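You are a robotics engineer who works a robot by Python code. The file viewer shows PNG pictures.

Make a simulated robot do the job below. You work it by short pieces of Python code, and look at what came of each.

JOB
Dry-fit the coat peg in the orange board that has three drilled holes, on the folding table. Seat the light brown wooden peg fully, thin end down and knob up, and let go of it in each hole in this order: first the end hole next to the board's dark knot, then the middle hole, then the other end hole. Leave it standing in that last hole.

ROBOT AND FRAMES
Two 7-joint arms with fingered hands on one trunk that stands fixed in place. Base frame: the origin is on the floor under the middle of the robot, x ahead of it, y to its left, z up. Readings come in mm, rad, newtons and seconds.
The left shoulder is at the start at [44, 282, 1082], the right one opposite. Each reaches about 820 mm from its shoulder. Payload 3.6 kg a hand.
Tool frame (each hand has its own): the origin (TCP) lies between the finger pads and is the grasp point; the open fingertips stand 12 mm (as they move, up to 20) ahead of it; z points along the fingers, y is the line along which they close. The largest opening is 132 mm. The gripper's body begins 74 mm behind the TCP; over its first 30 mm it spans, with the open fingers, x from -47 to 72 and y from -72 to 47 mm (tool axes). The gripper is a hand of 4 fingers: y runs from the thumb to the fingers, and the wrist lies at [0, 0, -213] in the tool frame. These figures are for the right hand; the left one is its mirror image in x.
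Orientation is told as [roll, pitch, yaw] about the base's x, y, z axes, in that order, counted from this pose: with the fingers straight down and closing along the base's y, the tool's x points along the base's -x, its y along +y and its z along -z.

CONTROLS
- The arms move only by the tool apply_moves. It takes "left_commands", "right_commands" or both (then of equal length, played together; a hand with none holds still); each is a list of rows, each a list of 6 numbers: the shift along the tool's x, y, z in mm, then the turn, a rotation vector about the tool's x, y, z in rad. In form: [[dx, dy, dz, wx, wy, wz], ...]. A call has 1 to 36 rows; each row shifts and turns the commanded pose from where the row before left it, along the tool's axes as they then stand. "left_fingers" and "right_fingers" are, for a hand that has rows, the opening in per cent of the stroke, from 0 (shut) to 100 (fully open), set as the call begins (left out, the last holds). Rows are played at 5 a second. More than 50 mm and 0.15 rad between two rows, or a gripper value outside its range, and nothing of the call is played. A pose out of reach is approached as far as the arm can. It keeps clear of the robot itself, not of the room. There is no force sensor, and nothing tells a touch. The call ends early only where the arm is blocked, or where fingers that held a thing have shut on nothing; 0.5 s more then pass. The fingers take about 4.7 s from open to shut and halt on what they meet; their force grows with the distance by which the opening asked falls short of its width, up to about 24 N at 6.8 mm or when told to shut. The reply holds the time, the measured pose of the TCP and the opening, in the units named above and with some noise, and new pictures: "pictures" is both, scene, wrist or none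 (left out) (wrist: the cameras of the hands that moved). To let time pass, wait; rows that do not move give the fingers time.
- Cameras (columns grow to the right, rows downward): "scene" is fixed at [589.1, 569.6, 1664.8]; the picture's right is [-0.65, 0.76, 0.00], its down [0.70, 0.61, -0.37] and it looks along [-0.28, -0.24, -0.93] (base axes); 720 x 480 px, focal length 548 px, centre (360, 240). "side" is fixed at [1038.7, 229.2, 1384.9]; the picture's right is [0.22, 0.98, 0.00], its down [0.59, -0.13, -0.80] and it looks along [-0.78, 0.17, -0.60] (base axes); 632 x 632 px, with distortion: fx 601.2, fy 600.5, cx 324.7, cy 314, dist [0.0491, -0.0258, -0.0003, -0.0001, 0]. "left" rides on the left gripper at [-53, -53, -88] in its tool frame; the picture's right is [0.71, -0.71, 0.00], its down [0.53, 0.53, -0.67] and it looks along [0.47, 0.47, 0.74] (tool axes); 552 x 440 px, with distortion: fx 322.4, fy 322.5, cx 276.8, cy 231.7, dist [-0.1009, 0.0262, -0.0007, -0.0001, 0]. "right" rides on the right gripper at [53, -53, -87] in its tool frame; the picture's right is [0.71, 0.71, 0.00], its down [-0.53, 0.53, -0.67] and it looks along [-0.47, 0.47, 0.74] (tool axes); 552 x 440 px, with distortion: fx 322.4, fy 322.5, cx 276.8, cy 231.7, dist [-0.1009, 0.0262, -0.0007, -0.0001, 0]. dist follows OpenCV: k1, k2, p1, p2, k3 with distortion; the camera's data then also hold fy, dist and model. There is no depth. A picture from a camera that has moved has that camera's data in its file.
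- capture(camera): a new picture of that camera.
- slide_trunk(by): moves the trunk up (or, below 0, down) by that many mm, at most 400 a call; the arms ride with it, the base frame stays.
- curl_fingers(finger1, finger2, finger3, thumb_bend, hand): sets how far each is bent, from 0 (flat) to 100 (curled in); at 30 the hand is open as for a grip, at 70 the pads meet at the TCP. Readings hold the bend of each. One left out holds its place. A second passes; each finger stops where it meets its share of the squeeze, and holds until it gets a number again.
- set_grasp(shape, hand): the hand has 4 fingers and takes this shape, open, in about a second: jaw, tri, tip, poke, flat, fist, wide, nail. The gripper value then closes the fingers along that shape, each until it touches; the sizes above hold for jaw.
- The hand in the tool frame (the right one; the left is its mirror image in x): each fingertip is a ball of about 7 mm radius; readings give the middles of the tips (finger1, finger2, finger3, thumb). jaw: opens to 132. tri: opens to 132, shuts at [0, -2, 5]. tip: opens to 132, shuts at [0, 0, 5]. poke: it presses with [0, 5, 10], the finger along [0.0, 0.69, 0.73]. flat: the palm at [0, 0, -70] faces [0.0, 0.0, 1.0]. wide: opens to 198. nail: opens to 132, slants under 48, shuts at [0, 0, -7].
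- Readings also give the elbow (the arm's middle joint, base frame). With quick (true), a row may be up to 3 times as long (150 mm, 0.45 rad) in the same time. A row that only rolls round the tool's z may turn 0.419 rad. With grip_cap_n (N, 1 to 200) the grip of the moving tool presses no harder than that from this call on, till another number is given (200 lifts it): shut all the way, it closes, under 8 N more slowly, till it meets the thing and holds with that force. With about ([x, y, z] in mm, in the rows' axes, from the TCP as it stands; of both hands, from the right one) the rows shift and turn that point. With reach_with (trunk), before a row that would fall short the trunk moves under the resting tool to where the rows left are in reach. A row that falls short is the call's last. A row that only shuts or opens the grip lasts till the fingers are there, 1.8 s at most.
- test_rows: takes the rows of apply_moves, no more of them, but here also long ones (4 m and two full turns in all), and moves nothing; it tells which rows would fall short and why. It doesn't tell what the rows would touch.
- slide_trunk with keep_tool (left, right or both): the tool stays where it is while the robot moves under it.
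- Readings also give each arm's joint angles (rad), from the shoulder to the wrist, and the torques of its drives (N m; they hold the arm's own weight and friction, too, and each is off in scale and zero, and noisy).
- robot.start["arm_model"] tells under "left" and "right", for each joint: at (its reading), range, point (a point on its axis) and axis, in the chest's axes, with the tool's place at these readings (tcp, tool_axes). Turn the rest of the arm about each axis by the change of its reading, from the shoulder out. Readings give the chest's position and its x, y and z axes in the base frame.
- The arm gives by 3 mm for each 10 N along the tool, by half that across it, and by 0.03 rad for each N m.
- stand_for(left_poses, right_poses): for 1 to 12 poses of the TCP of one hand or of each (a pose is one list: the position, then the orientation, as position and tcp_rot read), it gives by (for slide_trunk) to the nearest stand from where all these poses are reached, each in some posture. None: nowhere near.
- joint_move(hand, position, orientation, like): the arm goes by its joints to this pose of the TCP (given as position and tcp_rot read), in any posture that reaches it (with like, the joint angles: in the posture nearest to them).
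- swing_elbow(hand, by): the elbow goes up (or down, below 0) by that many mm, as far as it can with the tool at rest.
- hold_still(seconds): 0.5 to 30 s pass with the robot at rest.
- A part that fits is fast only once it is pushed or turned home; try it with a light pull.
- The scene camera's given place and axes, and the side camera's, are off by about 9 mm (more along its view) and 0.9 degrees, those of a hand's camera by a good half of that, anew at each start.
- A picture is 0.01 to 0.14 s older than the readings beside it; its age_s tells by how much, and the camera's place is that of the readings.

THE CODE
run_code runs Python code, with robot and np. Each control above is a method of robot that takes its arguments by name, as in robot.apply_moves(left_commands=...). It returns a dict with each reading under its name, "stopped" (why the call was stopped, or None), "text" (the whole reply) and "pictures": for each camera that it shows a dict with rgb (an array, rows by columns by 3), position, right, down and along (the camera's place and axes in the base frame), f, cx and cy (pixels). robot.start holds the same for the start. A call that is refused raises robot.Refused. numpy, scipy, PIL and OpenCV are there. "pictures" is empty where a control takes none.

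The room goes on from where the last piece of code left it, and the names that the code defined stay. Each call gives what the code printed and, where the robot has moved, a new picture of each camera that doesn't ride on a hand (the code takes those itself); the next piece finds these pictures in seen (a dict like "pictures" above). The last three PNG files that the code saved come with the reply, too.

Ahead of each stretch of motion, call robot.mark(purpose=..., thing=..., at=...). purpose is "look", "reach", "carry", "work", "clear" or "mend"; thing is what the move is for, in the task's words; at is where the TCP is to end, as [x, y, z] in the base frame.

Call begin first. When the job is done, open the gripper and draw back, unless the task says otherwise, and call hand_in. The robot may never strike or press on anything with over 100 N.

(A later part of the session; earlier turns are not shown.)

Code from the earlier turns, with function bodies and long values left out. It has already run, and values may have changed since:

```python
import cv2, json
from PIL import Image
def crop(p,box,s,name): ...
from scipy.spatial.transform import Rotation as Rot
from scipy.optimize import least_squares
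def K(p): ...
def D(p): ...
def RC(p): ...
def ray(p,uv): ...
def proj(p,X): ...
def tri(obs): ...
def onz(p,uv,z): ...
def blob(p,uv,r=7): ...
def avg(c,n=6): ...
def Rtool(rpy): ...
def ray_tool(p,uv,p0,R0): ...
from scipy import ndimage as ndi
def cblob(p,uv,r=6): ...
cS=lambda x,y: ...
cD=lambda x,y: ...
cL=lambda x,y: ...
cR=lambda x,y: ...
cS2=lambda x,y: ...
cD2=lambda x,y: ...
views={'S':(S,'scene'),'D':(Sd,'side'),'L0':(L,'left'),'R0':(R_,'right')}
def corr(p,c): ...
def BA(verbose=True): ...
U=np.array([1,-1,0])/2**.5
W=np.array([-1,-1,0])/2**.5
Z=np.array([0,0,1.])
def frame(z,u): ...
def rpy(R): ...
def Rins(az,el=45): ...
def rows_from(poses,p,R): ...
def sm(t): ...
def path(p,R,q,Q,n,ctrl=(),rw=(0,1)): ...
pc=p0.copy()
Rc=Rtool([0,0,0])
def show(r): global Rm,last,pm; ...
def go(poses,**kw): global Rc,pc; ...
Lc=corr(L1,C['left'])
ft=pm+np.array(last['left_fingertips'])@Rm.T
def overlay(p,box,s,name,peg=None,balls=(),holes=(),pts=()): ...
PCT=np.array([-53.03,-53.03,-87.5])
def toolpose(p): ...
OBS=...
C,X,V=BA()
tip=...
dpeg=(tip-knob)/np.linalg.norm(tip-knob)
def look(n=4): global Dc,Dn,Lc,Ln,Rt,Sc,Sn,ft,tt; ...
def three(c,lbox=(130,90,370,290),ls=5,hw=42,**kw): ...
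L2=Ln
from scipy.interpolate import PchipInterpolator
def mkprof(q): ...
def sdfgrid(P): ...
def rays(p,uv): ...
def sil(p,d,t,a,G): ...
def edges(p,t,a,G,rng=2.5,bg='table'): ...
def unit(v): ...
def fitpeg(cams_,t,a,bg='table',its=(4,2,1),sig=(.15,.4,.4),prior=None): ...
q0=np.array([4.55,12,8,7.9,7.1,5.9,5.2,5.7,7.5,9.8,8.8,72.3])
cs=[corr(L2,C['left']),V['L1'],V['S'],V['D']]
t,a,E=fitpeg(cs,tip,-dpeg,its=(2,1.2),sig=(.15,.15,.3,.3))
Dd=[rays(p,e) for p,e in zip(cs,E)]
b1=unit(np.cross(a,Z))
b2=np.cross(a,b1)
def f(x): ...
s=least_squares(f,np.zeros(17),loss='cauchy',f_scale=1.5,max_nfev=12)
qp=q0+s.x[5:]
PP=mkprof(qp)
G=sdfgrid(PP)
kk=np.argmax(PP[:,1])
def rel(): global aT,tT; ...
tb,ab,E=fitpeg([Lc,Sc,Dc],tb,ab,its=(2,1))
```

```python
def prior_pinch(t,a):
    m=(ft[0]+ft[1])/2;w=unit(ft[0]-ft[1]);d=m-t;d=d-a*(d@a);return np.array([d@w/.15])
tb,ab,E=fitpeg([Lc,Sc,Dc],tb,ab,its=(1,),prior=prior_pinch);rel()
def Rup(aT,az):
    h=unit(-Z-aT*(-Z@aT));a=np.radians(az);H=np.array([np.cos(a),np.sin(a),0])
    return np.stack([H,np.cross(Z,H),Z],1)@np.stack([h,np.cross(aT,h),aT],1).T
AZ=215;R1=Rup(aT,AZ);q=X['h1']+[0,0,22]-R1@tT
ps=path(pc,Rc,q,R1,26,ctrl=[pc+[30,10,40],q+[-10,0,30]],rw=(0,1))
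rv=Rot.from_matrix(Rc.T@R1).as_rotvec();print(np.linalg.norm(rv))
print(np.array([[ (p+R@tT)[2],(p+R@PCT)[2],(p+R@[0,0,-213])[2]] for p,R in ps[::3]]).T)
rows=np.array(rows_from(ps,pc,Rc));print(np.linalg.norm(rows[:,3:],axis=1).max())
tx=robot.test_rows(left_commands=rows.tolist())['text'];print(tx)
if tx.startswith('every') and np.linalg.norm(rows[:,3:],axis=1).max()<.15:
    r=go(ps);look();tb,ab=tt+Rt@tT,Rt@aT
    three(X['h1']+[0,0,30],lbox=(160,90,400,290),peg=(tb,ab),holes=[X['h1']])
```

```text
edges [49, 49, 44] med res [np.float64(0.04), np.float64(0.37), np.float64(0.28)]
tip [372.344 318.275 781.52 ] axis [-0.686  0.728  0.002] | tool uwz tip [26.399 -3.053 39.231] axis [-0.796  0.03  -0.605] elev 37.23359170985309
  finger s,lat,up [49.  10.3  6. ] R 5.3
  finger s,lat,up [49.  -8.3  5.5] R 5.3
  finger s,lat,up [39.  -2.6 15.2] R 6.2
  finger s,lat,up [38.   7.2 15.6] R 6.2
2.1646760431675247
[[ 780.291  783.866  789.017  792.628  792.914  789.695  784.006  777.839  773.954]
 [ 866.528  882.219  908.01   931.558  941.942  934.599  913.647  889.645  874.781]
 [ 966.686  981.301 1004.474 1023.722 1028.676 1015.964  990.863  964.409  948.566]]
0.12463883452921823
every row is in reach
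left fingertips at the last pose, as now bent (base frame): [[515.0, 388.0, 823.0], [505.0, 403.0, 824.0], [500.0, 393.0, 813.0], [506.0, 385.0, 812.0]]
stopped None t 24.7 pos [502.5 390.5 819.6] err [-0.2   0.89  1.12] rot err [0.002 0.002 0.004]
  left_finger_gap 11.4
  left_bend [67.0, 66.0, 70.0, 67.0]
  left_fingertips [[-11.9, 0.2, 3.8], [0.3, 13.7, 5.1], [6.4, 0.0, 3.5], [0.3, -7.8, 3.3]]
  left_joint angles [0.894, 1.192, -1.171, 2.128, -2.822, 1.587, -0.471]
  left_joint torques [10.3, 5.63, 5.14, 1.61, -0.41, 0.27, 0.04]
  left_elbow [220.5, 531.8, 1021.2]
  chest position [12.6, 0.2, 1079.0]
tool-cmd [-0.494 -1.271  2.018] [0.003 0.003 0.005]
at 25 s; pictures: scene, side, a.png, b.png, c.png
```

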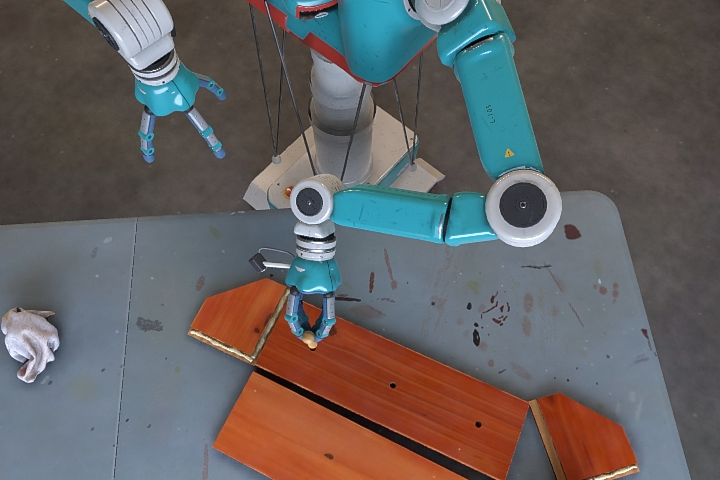

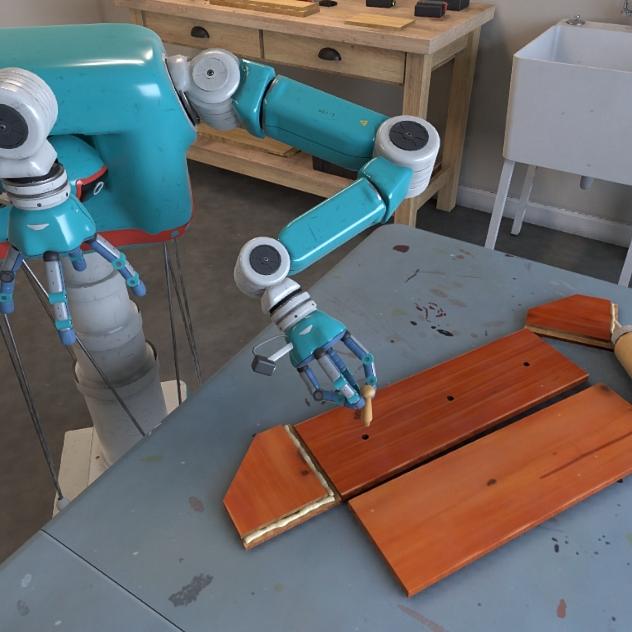

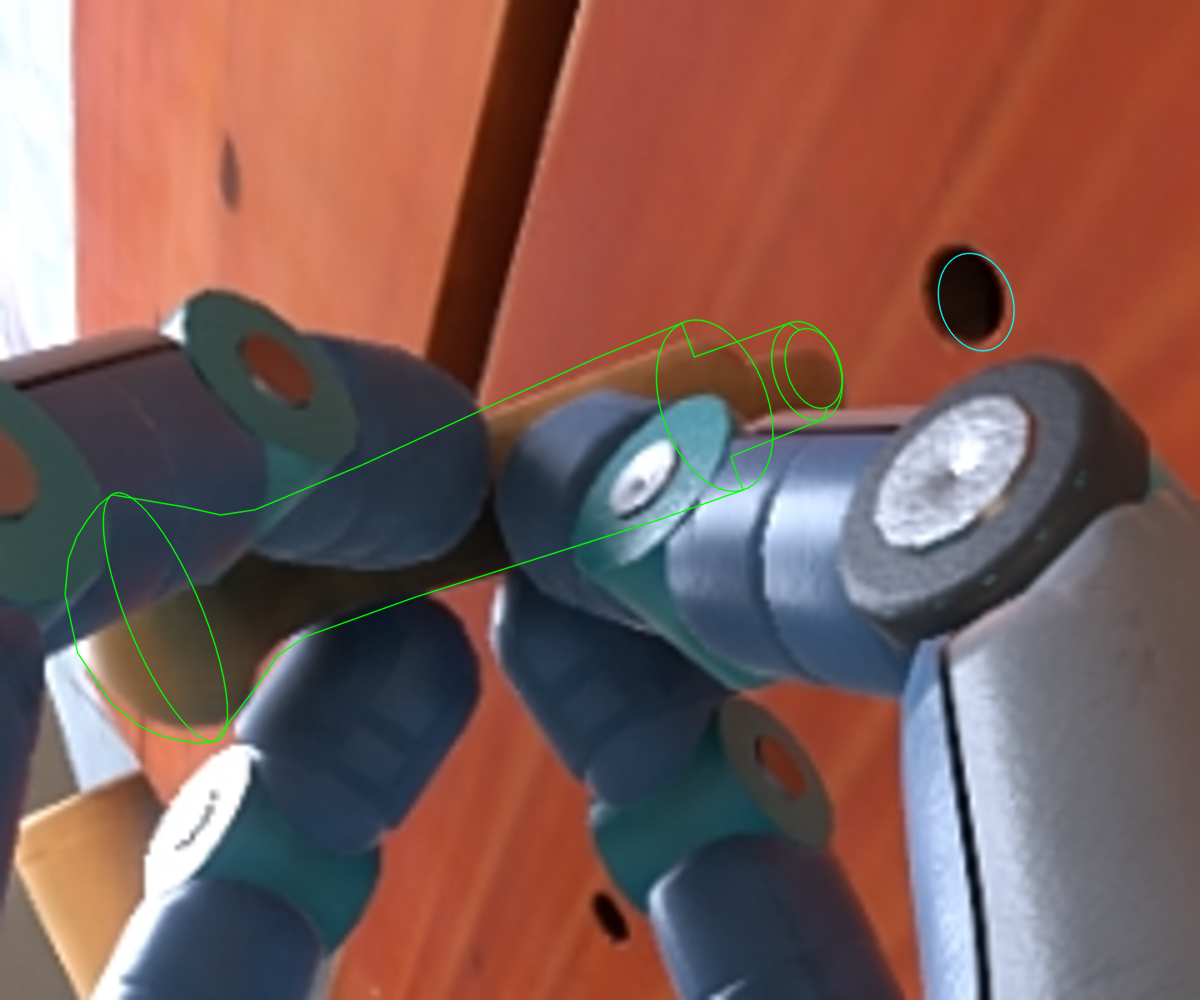

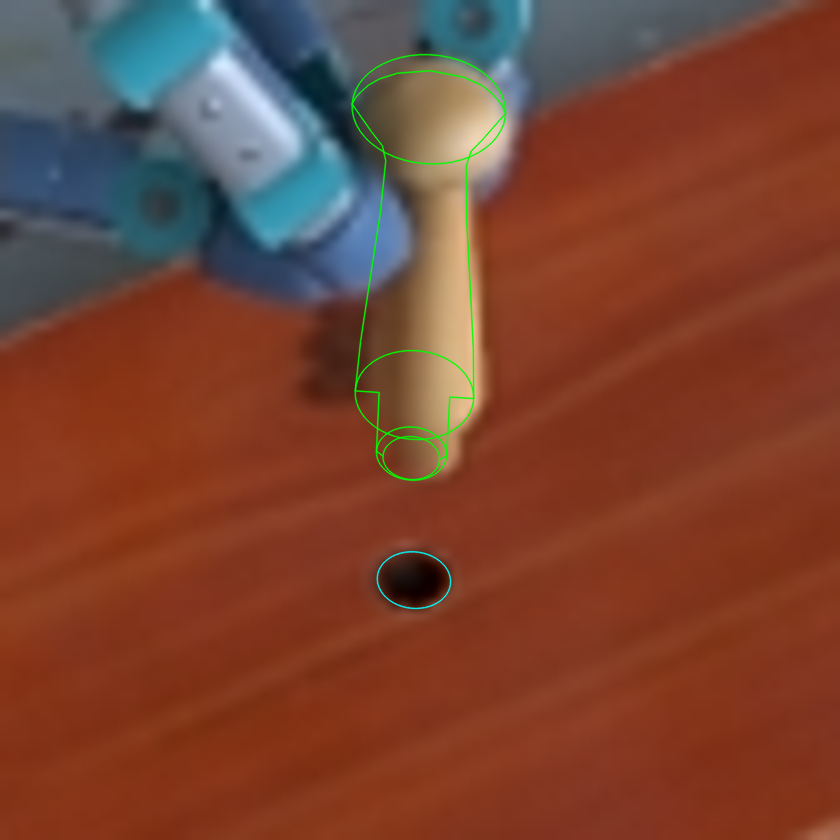

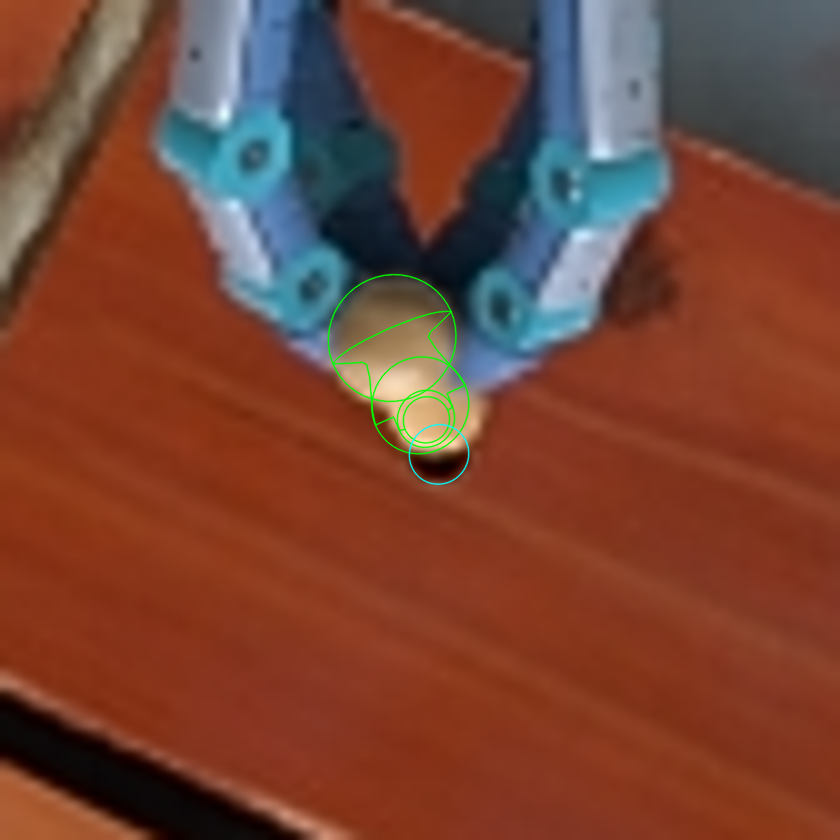

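```python
look(8)
def fithole(p,c,r0=5.0,skip=None,rng=2.5):
    im=p['rgb'].astype(float)[...,0];c=np.array(c,float)
    for it in range(3):
        pts=[]
        for an in np.linspace(0,2*np.pi,48,endpoint=False):
            rr=np.arange(r0-rng,r0+rng,.05);P=c+rr[:,None]*[np.cos(an),np.sin(an),0];uv=proj(p,P)
            v=ndi.map_coordinates(im,[uv[:,1],uv[:,0]],order=1);o=p['rgb'][int(round(uv[-1,1])),int(round(uv[-1,0]))].astype(float)
            if o[1]>.6*o[0] or v[-1]-v[0]<40: continue
            k=np.nonzero(v<(v[-15:].mean()+v[:15].mean())/2)[0][-1];pts.append(P[k,:2])
        pts=np.array(pts);s=least_squares(lambda x:np.linalg.norm(pts-x[:2],axis=1)-x[2],[c[0],c[1],r0],loss='cauchy',f_scale=.2);c[:2]=s.x[:2]
    return c,round(s.x[2],2),len(pts),np.std(s.fun).round(2)
print(fithole(Lc,X['h1']),fithole(Lc,X['h2'],rng=4),fithole(Dc,X['h1'],rng=4),fithole(V['S'],X['h1'],rng=4))
print(X['h1'],X['h2'])
def enh(p,box,s):
    im=p['rgb'].astype(float);h=np.clip(((im[...,1]+2)/(im[...,0]+2)-.3)/.6,0,1)*255
    a=np.array(Image.fromarray((255*(im/255)**.6).astype(np.uint8)).crop(box).resize(((box[2]-box[0])*s,(box[3]-box[1])*s),Image.BICUBIC))
    return a
Image.fromarray(enh(Ln,(170,130,370,250),7)).save('a.png')
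crop(Dn,(345,378,390,448),15,'b.png');crop(Sn,(292,322,330,360),24,'c.png')
```

```text
tool-cmd [-0.269 -1.137  1.862] [0.002 0.003 0.005]
(array([515.132, 400.808, 751.651]), np.float64(5.08), 46, np.float64(0.17)) (array([472.403, 543.533, 751.651]), np.float64(4.59), 43, np.float64(0.2)) (array([513.937, 399.896, 751.651]), np.float64(4.54), 48, np.float64(0.19)) (array([513.794, 400.06 , 751.651]), np.float64(4.21), 48, np.float64(0.23))
[513.967 400.032 751.651] [471.342 540.927 751.651]
at 27 s; pictures: a.png, b.png, c.png
```

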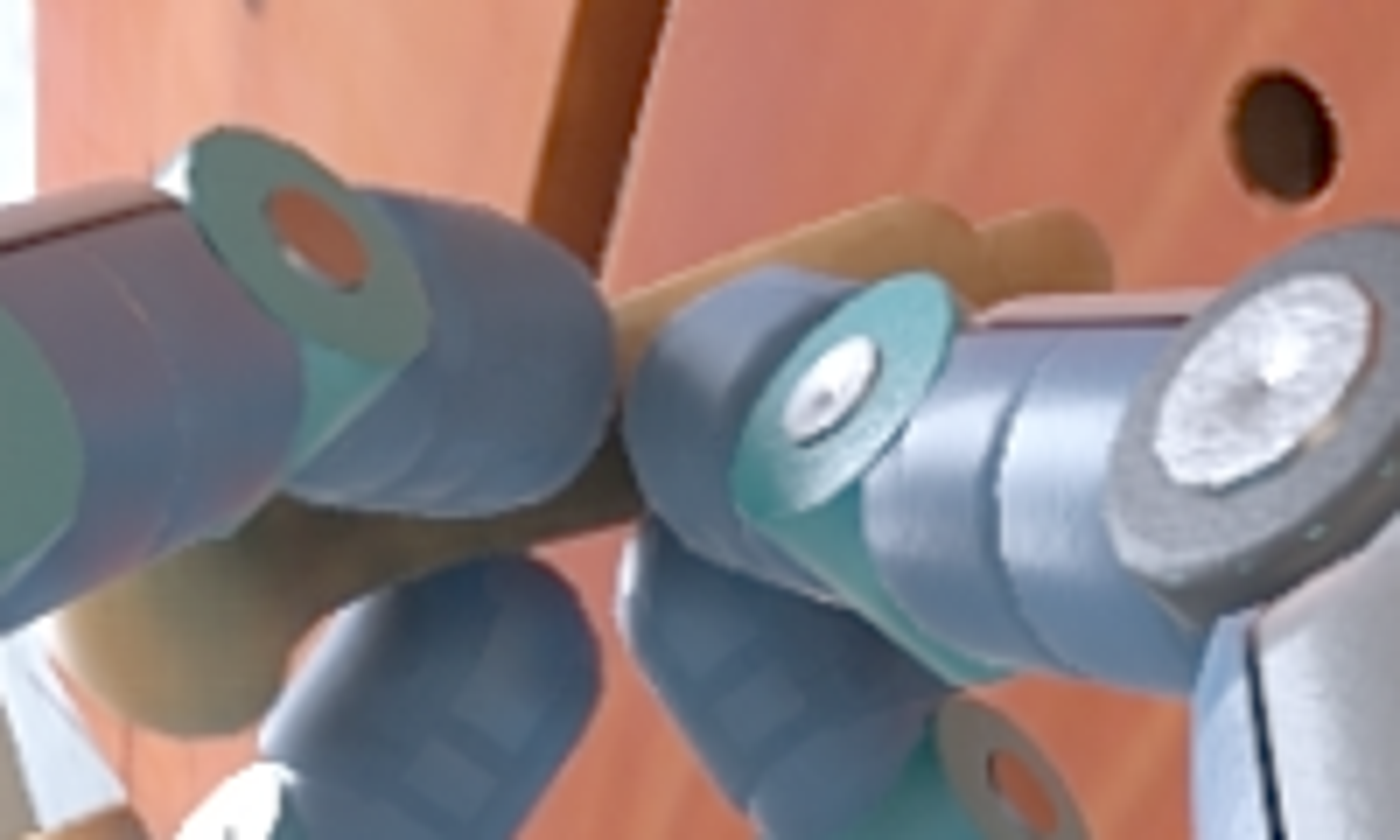

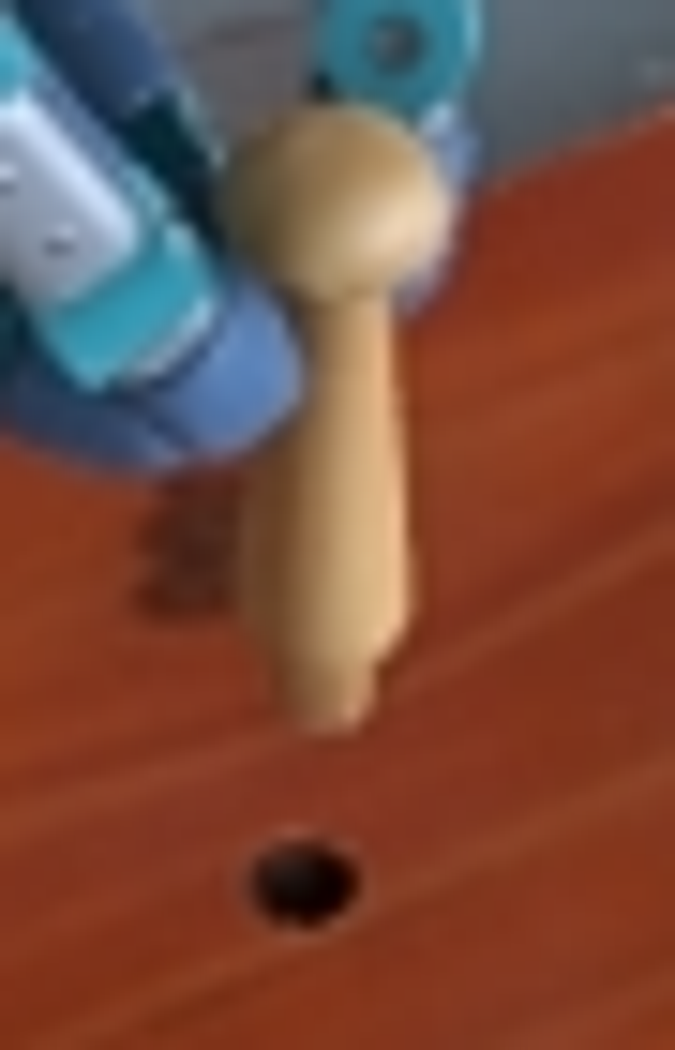

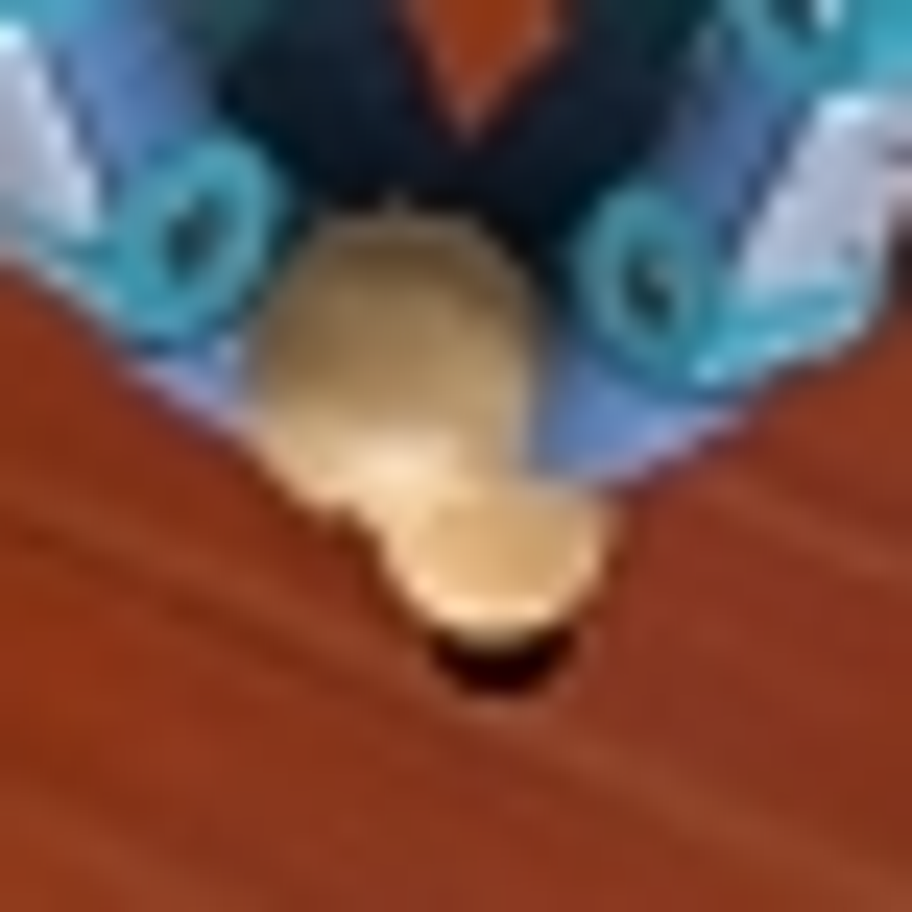

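```python
views['L4']=(Ln,'left')
for h,rg in(('h1',2.5),('h2',4)): OBS.append((h,'L4',proj(Lc,fithole(Lc,X[h],rng=rg)[0])[0],.25))
OBS=[(m,v,proj(V[v],fithole(V[v],X[m],rng=4)[0])[0],.12) if m in('h1','h2','h3') and v in 'SD' else (m,v,q,s) for m,v,q,s in OBS]
C,X,V=BA();Lc=V['L4'];Sc,Dc=corr(Sn,C['scene']),corr(Dn,C['side'])
def wood(c): return .56*c[0]<c[1]<.97*c[0] and c[2]<.88*c[1] and c[0]>25
def edges(p,t,a,G,rng=2.5,bg=None):
    im=p['rgb'].astype(float);e=proj(p,[t,t+72*a]);sc=p['f']/np.linalg.norm(t+36*a-p['position'])
    lo=e.min(0)-15*sc;hi=e.max(0)+15*sc;st=max(sc*.5,.4)
    uu,vv=np.meshgrid(np.arange(lo[0],hi[0],st),np.arange(lo[1],hi[1],st))
    F=sil(p,rays(p,np.c_[uu.ravel(),vv.ravel()]),t,a,G).reshape(uu.shape)
    cs=max(cv2.findContours((F<0).astype(np.uint8),cv2.RETR_EXTERNAL,cv2.CHAIN_APPROX_NONE)[0],key=len)[::2,0]
    gy,gx=np.gradient(F);out=[]
    for x,y in cs:
        n=np.array([gx[y,x],gy[y,x]]);n/=np.linalg.norm(n)+1e-9;c=np.array([uu[y,x],vv[y,x]])-n*F[y,x]*sc
        w=max(rng*sc,1.0)+1.8;ts=np.arange(-w,w+.01,.1);q=c+ts[:,None]*n
        col=np.stack([ndi.map_coordinates(im[...,k],[q[:,1],q[:,0]],order=1) for k in range(3)],1)
        g=np.linalg.norm(ndi.gaussian_filter1d(col,5,order=1,axis=0),axis=1);k=18+np.argmax(g[18:-18])
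        if k in(18,len(g)-19):continue
        ci,co=col[k-18],col[k+18]
        if wood(ci) and not wood(co) and np.linalg.norm(ci-co)>18: out.append(q[k])
    return np.array(out).reshape(-1,2)
kn=tri([(Sc,(292+392/24-.5,322+362/24-.5)),(Dc,(345+335/15-.5,378+208/15-.5))]);sh=tri([(Sc,(292+495/24-.5,322+535/24-.5)),(Dc,(345+327/15-.5,378+605/15-.5))]);print(kn,sh)
ab=unit(kn[0]-sh[0]);tb=sh[0]-12.4*ab
tb,ab,E=fitpeg([Lc,Sc,Dc],tb,ab,its=(3,1.5,.8),sig=(.15,.3,.3));rel()
print('tip-hole',tb-X['h1'])
three(X['h1']+[0,0,45],lbox=(160,90,400,290),peg=(tb,ab),holes=[X['h1']])
```

```text
cost 28.555424698519317 216 z [739.408 752.073] [0.457 0.469]
scene [ -4.834  -2.626 -12.731  -6.901   4.075  -8.593] [2.19  2.371 1.279 2.587 2.346 1.589]
side [ -1.497  -3.216  -1.085 -11.399   0.927   6.118] [1.757 1.475 1.109 1.678 1.994 1.183]
left [ 4.662  5.713 -2.523  1.171  6.416 -1.585] [0.46  0.413 0.475 1.733 2.015 1.855]
right [ 3.007  0.926  3.343 -1.451  5.213 -3.623] [1.878 1.982 1.185 4.599 4.28  2.752]
h1 [514.202 399.859 752.073] [0.376 0.367]
h2 [471.782 540.76  752.073] [0.477 0.465]
h3 [428.728 682.843 752.073] [0.637 0.643]
{'L0': [-0.04, -0.24, -0.29, 0.3, -0.68, -0.27], 'R0': [0.03, 0.01, 0.02, -0.09, 0.3, -0.22], 'L1': [-0.18, 0.1, 0.15, -0.0, -0.03, 0.18], 'L4': [0.28, 0.19, 0.11, -0.23, 1.12, -0.01]}
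(array([513.893, 398.957, 838.613]), [array([0.1, 0.4]), array([-0.4, -0.2])]) (array([512.596, 401.265, 786.955]), [array([-0., -0.]), array([0., 0.])])
edges [37, 51, 90] med res [np.float64(0.14), np.float64(0.35), np.float64(0.21)]
tip [511.395 401.359 773.986] axis [ 0.042 -0.037  0.998] | tool uwz tip [27.73 -6.19 39.85] axis [-0.8    0.08  -0.595] elev 36.51199185878619
  finger s,lat,up [51.6 10.4  7.3] R 5.1
  finger s,lat,up [50.1 -7.7  5.7] R 5.2
  finger s,lat,up [40.3 -1.6 15.3] R 6.1
  finger s,lat,up [40.3  8.3 16.2] R 6.1
tip-hole [-2.807  1.5   21.913]
at 27 s; pictures: a.png, b.png, c.png
```

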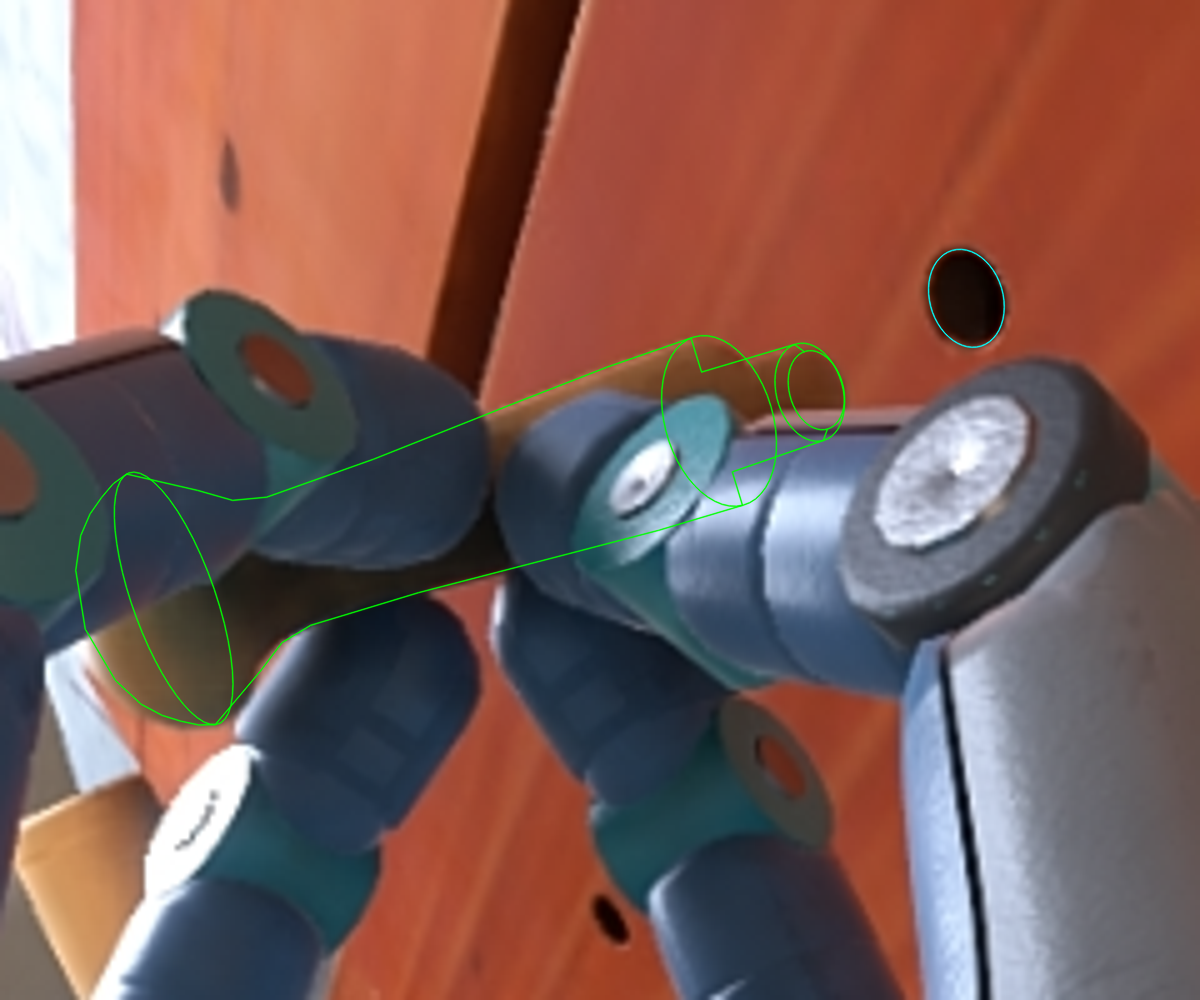

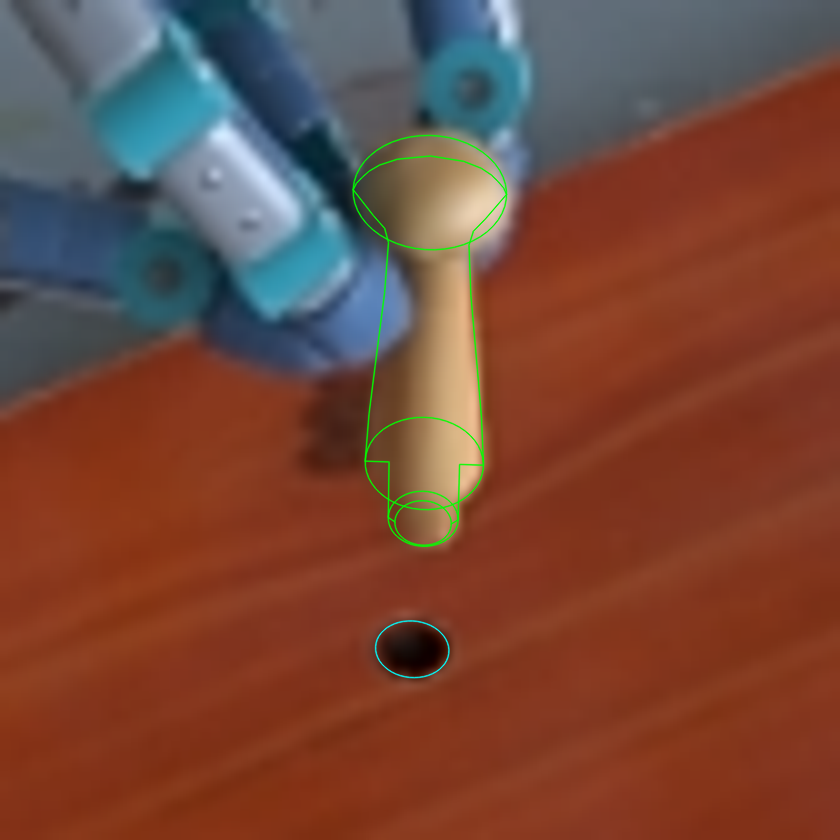

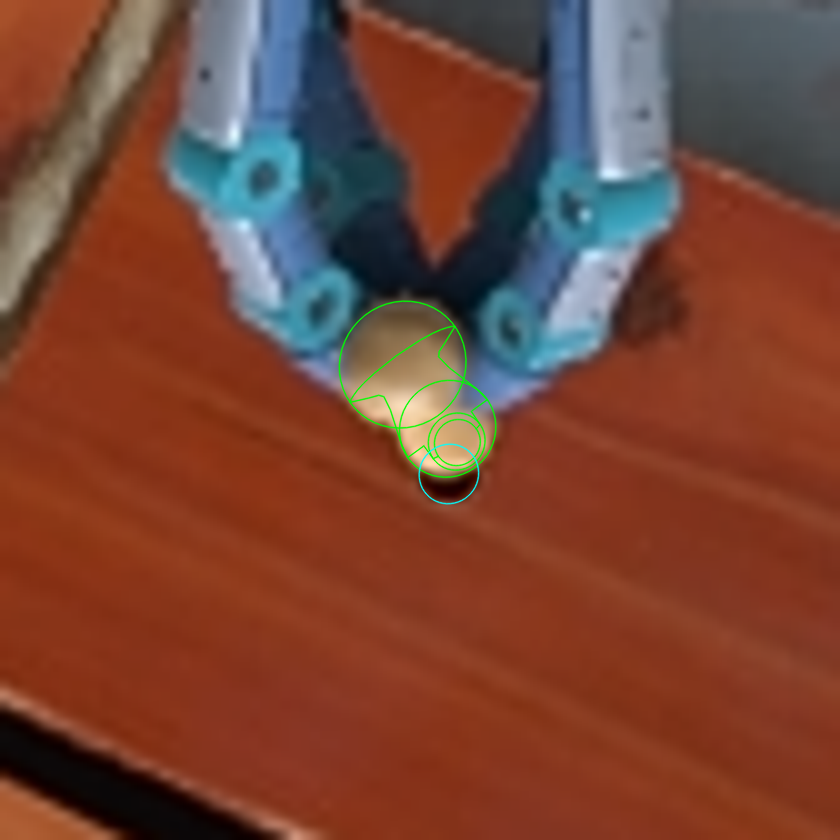

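```python
def aim(target,yaw=0,tilt=True):
    ax=np.cross(ab,Z)*(1 if tilt else 0);dR=(Rot.from_rotvec(yaw*Z)*Rot.from_rotvec(ax)).as_matrix()
    return target+dR@(tt-tb)-(tt-pc),dR@Rc
q,Q=aim(X['h1']+[0,0,3],yaw=-.06)
r=go(path(pc,Rc,q,Q,6,ctrl=[q+[0,0,8]]))
import time;time.sleep(.6)
look(6);tb,ab=tt+Rt@tT,Rt@aT;print('pred',tb-X['h1'],ab)
tb,ab,E=fitpeg([Lc,Sc,Dc],tb,ab,its=(2,1,.8),sig=(.15,.3,.3));rel();print('tip-hole',tb-X['h1'])
three(X['h1']+[0,0,35],lbox=(260,130,370,210),ls=11,hw=36,peg=(tb,ab),holes=[X['h1']])
```

```text
stopped None t 31.0 pos [503.  390.8 799.7] err [0.09 0.31 0.11] rot err [-0.    -0.002  0.   ]
  left_finger_gap 10.4
  left_bend [67.0, 66.0, 70.0, 68.0]
  left_fingertips [[-11.9, 0.2, 3.8], [0.3, 13.7, 5.1], [6.4, 0.0, 3.5], [-0.2, -7.9, 3.4]]
  left_joint angles [1.154, 1.255, -1.597, 2.126, -2.862, 1.396, -0.209]
  left_joint torques [9.67, 5.49, 4.88, 1.59, -0.39, 0.43, 0.02]
  left_elbow [239.9, 530.5, 1070.4]
  chest position [12.5, 0.2, 1079.8]
tool-cmd [ 0.065 -0.626  1.317] [ 0.    -0.     0.002]
pred [0.528 0.373 2.473] [-0.003  0.002  1.   ]
edges [41, 48, 87] med res [np.float64(0.11), np.float64(0.34), np.float64(0.15)]
tip [514.043 399.444 754.93 ] axis [0.011 0.005 1.   ] | tool uwz tip [28.04  -5.87  38.829] axis [-0.807  0.085 -0.584] elev 35.72442066433228
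  finger s,lat,up [51.2  9.8  6.9] R 5.1
  finger s,lat,up [49.6 -8.3  5.3] R 5.3
  finger s,lat,up [39.7 -2.1 14.8] R 6.1
  finger s,lat,up [39.9  8.2 15.5] R 6.1
tip-hole [-0.159 -0.415  2.857]
at 32 s; pictures: scene, side, a.png, b.png, c.png
```

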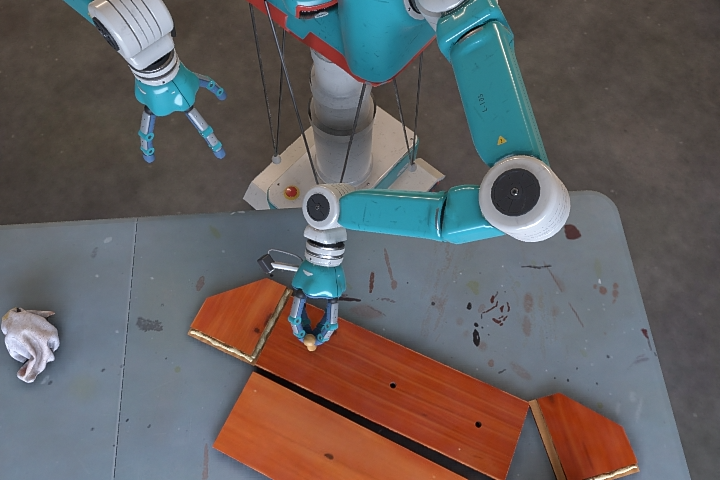

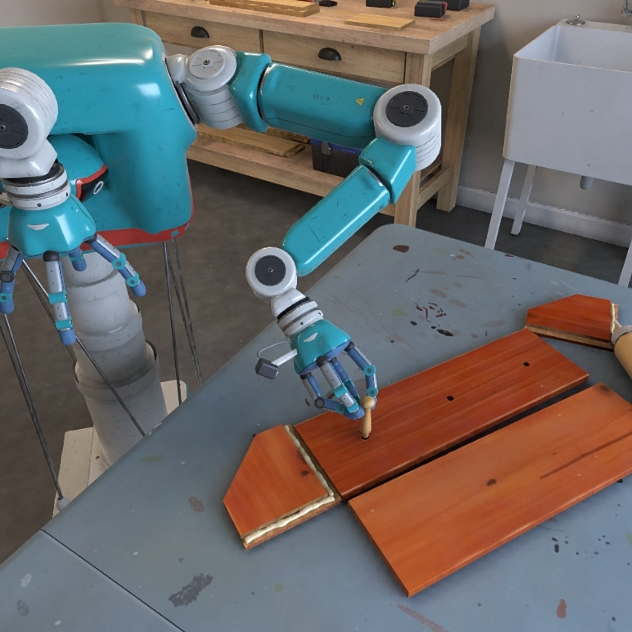

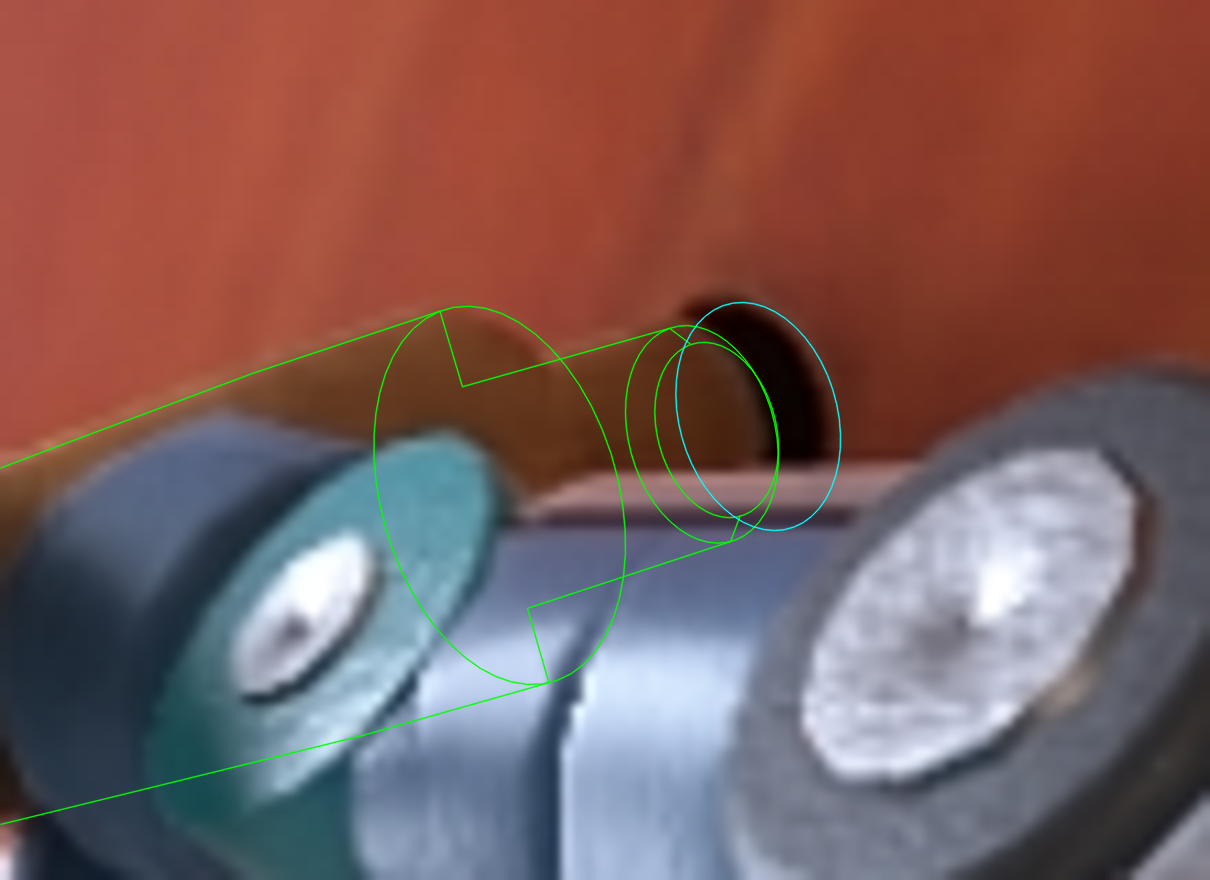

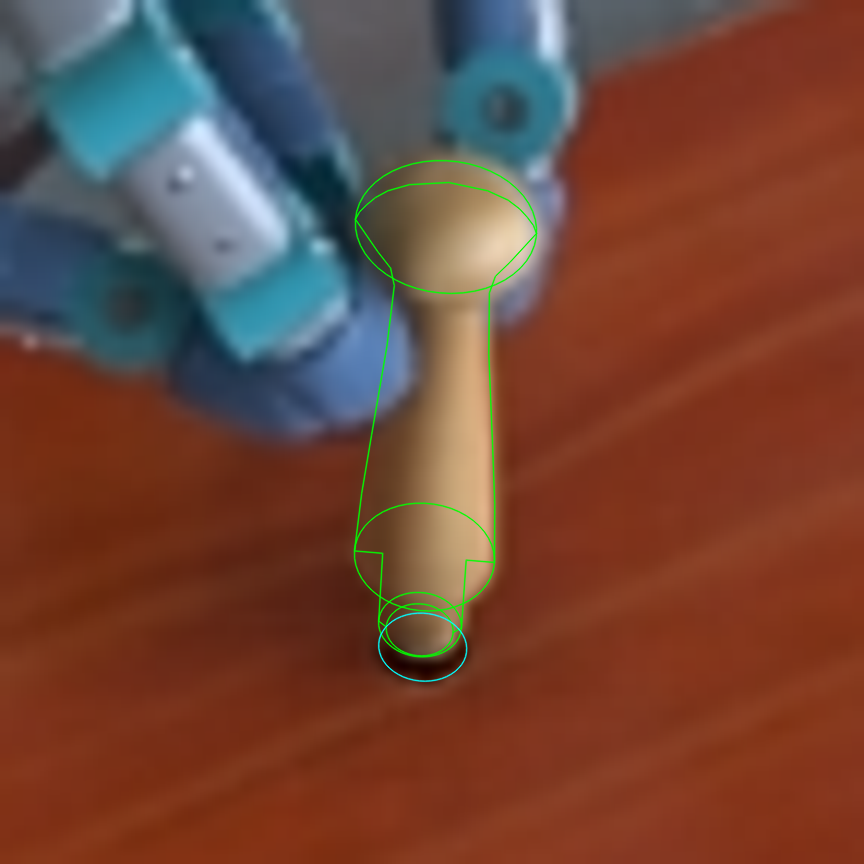

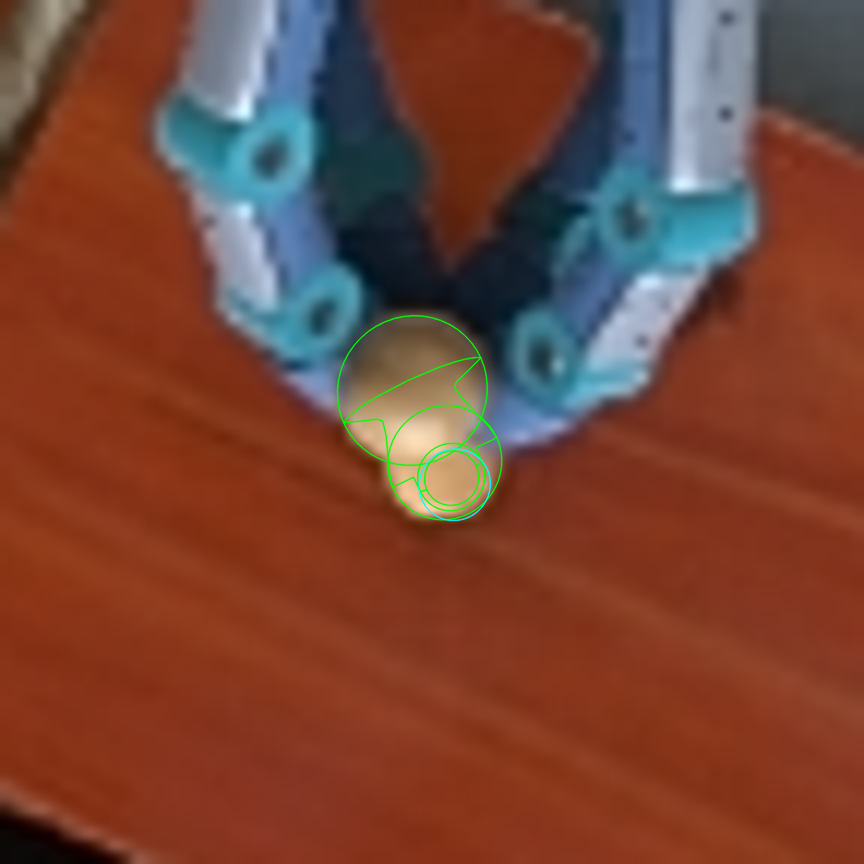

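```python
am=robot.start['arm_model']['left'];AT=np.array(am['at']);PT=np.array(am['point']);AX=np.array(am['axis'])
CH=np.array(last['chest axes']).T;CP=np.array(last['chest position'])
def fk(qj):
    R=np.eye(3);t=np.zeros(3)
    for i in range(7):
        if i==3: el=CP+CH@(R@PT[3]+t)
        Ri=Rot.from_rotvec(unit(AX[i])*(qj[i]-AT[i])).as_matrix();t=t+R@(PT[i]-Ri@PT[i]);R=R@Ri
    return CP+CH@(R@np.array(am['tcp'])+t),CH@R@np.array(am['tool_axes']).T,el
qj=np.array(last['left_joint angles']);pf,Rf,el=fk(qj);print(pf,el)
def ik(p,R,q0,j3=None):
    def f(x):
        a,B,e=fk(x);return np.r_[a-p,200*Rot.from_matrix(B@R.T).as_rotvec(),(x-q0)*.3,0 if j3 is None else 100*(x[2]-j3)]
    return least_squares(f,q0).x
for j3 in(-.6,-.9,-1.2,-1.6,-1.9,-2.2): x=ik(pf,Rf,qj,j3);print(x,fk(x)[2])
print('down',ik(pf-15*Z,Rf,qj)-qj)
for y in(-.1,.1):print('yaw',y,ik(pf,Rot.from_rotvec(y*Z).as_matrix()@Rf,qj)-qj)
print(robot.test_rows(left_commands=rows_from(path(pc,Rc,pc-16*Z,Rc,8),pc,Rc))['text'])
look(8)
def holearc(p,c,a0,a1,r0=5.05):
    im=p['rgb'].astype(float)[...,0];pts=[]
    for an in np.linspace(0,2*np.pi,72,endpoint=False):
        rr=np.arange(r0-1.6,r0+2,.05);P=c+rr[:,None]*[np.cos(an),np.sin(an),0];uv=proj(p,P)
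        v=ndi.map_coordinates(im,[uv[:,1],uv[:,0]],order=1);o=p['rgb'][int(round(uv[-1,1])),int(round(uv[-1,0]))].astype(float)
        if o[1]>.45*o[0] or v.min()>35 or v[-1]<70: continue
        k=np.nonzero(v<(v[-8:].mean()+v.min())/2)[0][-1];pts.append(P[k,:2])
    pts=np.array(pts);s=least_squares(lambda x:np.linalg.norm(pts-x,axis=1)-r0,c[:2],loss='cauchy',f_scale=.2)
    return np.r_[s.x,c[2]],len(pts),np.std(s.fun).round(2)
hl=holearc(Lc,X['h1'],0,0);print(hl,hl[0]-X['h1'])
Lc['position']=Lc['position']-(hl[0]-X['h1'])
tb,ab,E=fitpeg([Lc,Sc,Dc],tb,ab,its=(1.5,.8),sig=(.15,.3,.3));rel();print('tip-hole',tb-X['h1'])
Lg=dict(Lc);Lg['rgb']=(255*(Lc['rgb']/255)**.6).astype(np.uint8)
overlay(Lg,(280,140,350,195),16,'a.png',peg=(tb,ab),holes=[X['h1']])
```

```text
[501.855 390.496 802.339] [ 236.05  530.98 1070.25]
[ 0.408  0.949 -0.6    2.104 -3.08   1.517 -0.875] [154.297 517.19  908.478]
[ 0.612  1.126 -0.9    2.115 -2.979  1.488 -0.619] [182.943 538.152 969.321]
[ 0.84   1.219 -1.2    2.122 -2.916  1.451 -0.425] [ 207.326  541.174 1017.5  ]
[ 1.156  1.255 -1.6    2.126 -2.862  1.396 -0.207] [ 236.263  530.853 1070.623]
[ 1.394  1.227 -1.9    2.123 -2.829  1.347 -0.045] [ 257.901  513.941 1107.492]
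[ 1.623  1.144 -2.2    2.116 -2.797  1.284  0.141] [ 281.573  485.662 1144.955]
down [-0.025 -0.025 -0.012 -0.03  -0.032 -0.009  0.019]
yaw -0.1 [-0.007  0.051 -0.018  0.02  -0.055 -0.106 -0.042]
yaw 0.1 [ 0.006 -0.051  0.02  -0.029  0.056  0.098  0.043]
every row is in reach
left fingertips at the last pose, as now bent (base frame): [[514.0, 388.0, 790.0], [506.0, 404.0, 789.0], [501.0, 394.0, 778.0], [506.0, 385.0, 778.0]]
tool-cmd [ 0.077 -0.71   1.319] [ 0.    -0.     0.002]
(array([514.375, 400.58 , 752.073]), 15, np.float64(0.05)) [0.173 0.721 0.   ]
edges [37, 48, 83] med res [np.float64(0.09), np.float64(0.41), np.float64(0.14)]
tip [514.153 399.349 754.883] axis [0.011 0.006 1.   ] | tool uwz tip [28.039 -5.813 38.922] axis [-0.807  0.085 -0.584] elev 35.71964424856782
  finger s,lat,up [51.2  9.8  7. ] R 5.1
  finger s,lat,up [49.7 -8.3  5.4] R 5.3
  finger s,lat,up [39.8 -2.1 14.9] R 6.1
  finger s,lat,up [40.   8.2 15.5] R 6.1
tip-hole [-0.049 -0.51   2.811]
at 35 s; pictures: scene, side, a.png
```

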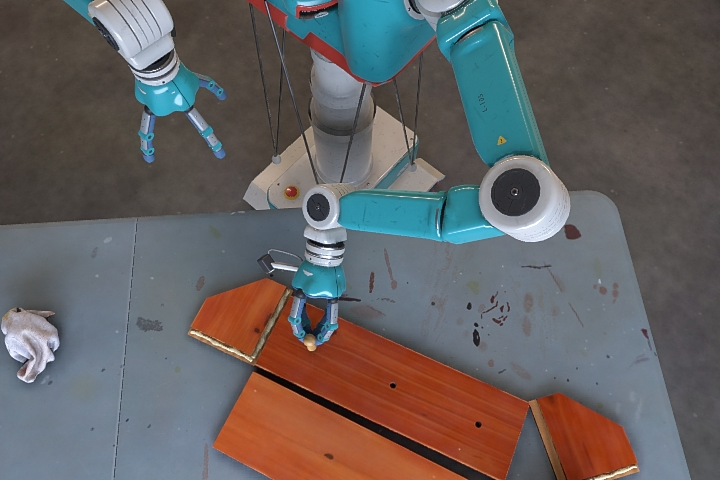

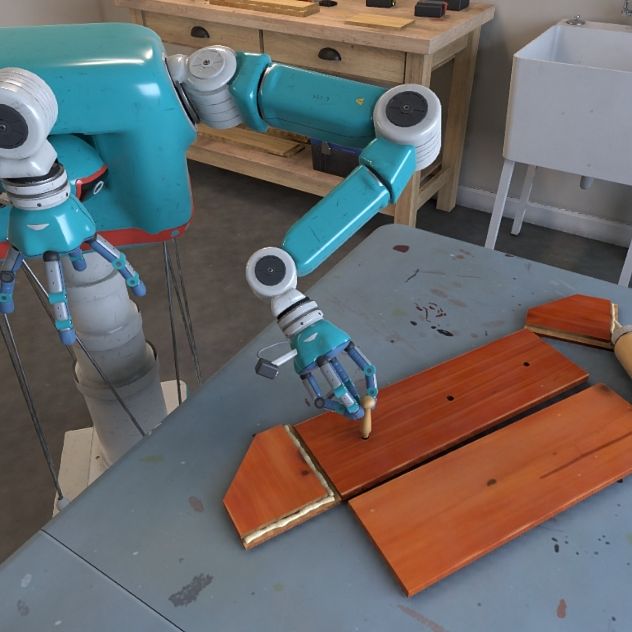

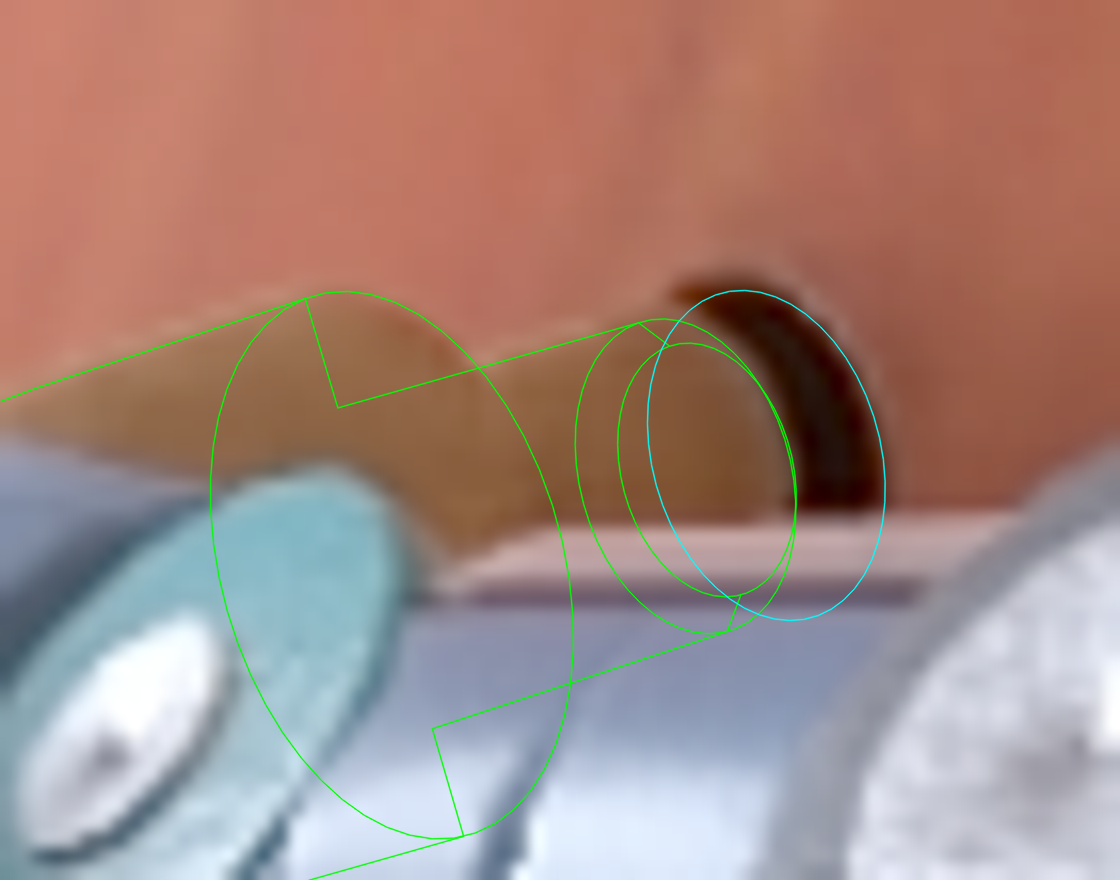

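```python
robot.mark(purpose='work',thing='seat the peg in the end hole next to the dark knot',at=(pc-15.5*Z).round(1).tolist())
tb=tb+[-.35,.12,0]
q1,Q1=aim(X['h1']+[0,0,1.5],yaw=.015);q2,Q2=aim(X['h1']+[0,0,-3.5],yaw=.045)
r=go(path(pc,Rc,q2,Q2,6,ctrl=[q1,q1]))
time.sleep(.5)
def check(h,lbox=(260,130,370,210),ls=11):
    global tb,ab,E
    look(6);tb,ab=tt+Rt@tT,Rt@aT;print('pred',tb-X[h],ab)
    tb,ab,E=fitpeg([Lc,Sc,Dc],tb,ab,its=(2,1,.8),sig=(.15,.3,.3));rel();print('tip-hole',tb-X[h])
    three(X[h]+[0,0,30],lbox=lbox,ls=ls,hw=36,peg=(tb,ab),holes=[X[h]])
check('h1',(170,120,370,250),6)
```

```text
stopped None t 36.0 pos [503.9 390.2 794.3] err [0.61 0.07 1.19] rot err [ 0.006 -0.001 -0.   ]
  left_finger_gap 10.4
  left_bend [67.0, 66.0, 70.0, 68.0]
  left_fingertips [[-11.9, 0.2, 3.8], [0.3, 13.7, 5.1], [6.4, 0.0, 3.5], [-0.2, -7.9, 3.4]]
  left_joint angles [1.173, 1.216, -1.63, 2.103, -2.859, 1.443, -0.164]
  left_joint torques [10.9, 5.4, 4.52, 1.85, -0.38, 0.5, 0.08]
  left_elbow [243.4, 521.0, 1064.8]
  chest position [13.7, -0.3, 1078.2]
tool-cmd [-0.219 -0.181 -0.275] [ 0.005  0.001 -0.004]
pred [ 0.062  0.589 -5.053] [ 0.001 -0.005  1.   ]
edges [28, 48, 94] med res [np.float64(0.17), np.float64(0.46), np.float64(0.12)]
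tip [513.448 400.027 748.467] axis [ 0.015 -0.011  1.   ] | tool uwz tip [27.393 -5.822 37.334] axis [-0.811  0.097 -0.577] elev 35.240092638544425
  finger s,lat,up [49.9  9.3  6.5] R 5.3
  finger s,lat,up [48.1 -8.8  4.9] R 5.4
  finger s,lat,up [38.2 -2.4 14.3] R 6.2
  finger s,lat,up [38.5  7.8 14.9] R 6.2
tip-hole [-0.755  0.168 -3.606]
at 37 s; pictures: scene, side, a.png, b.png, c.png
```

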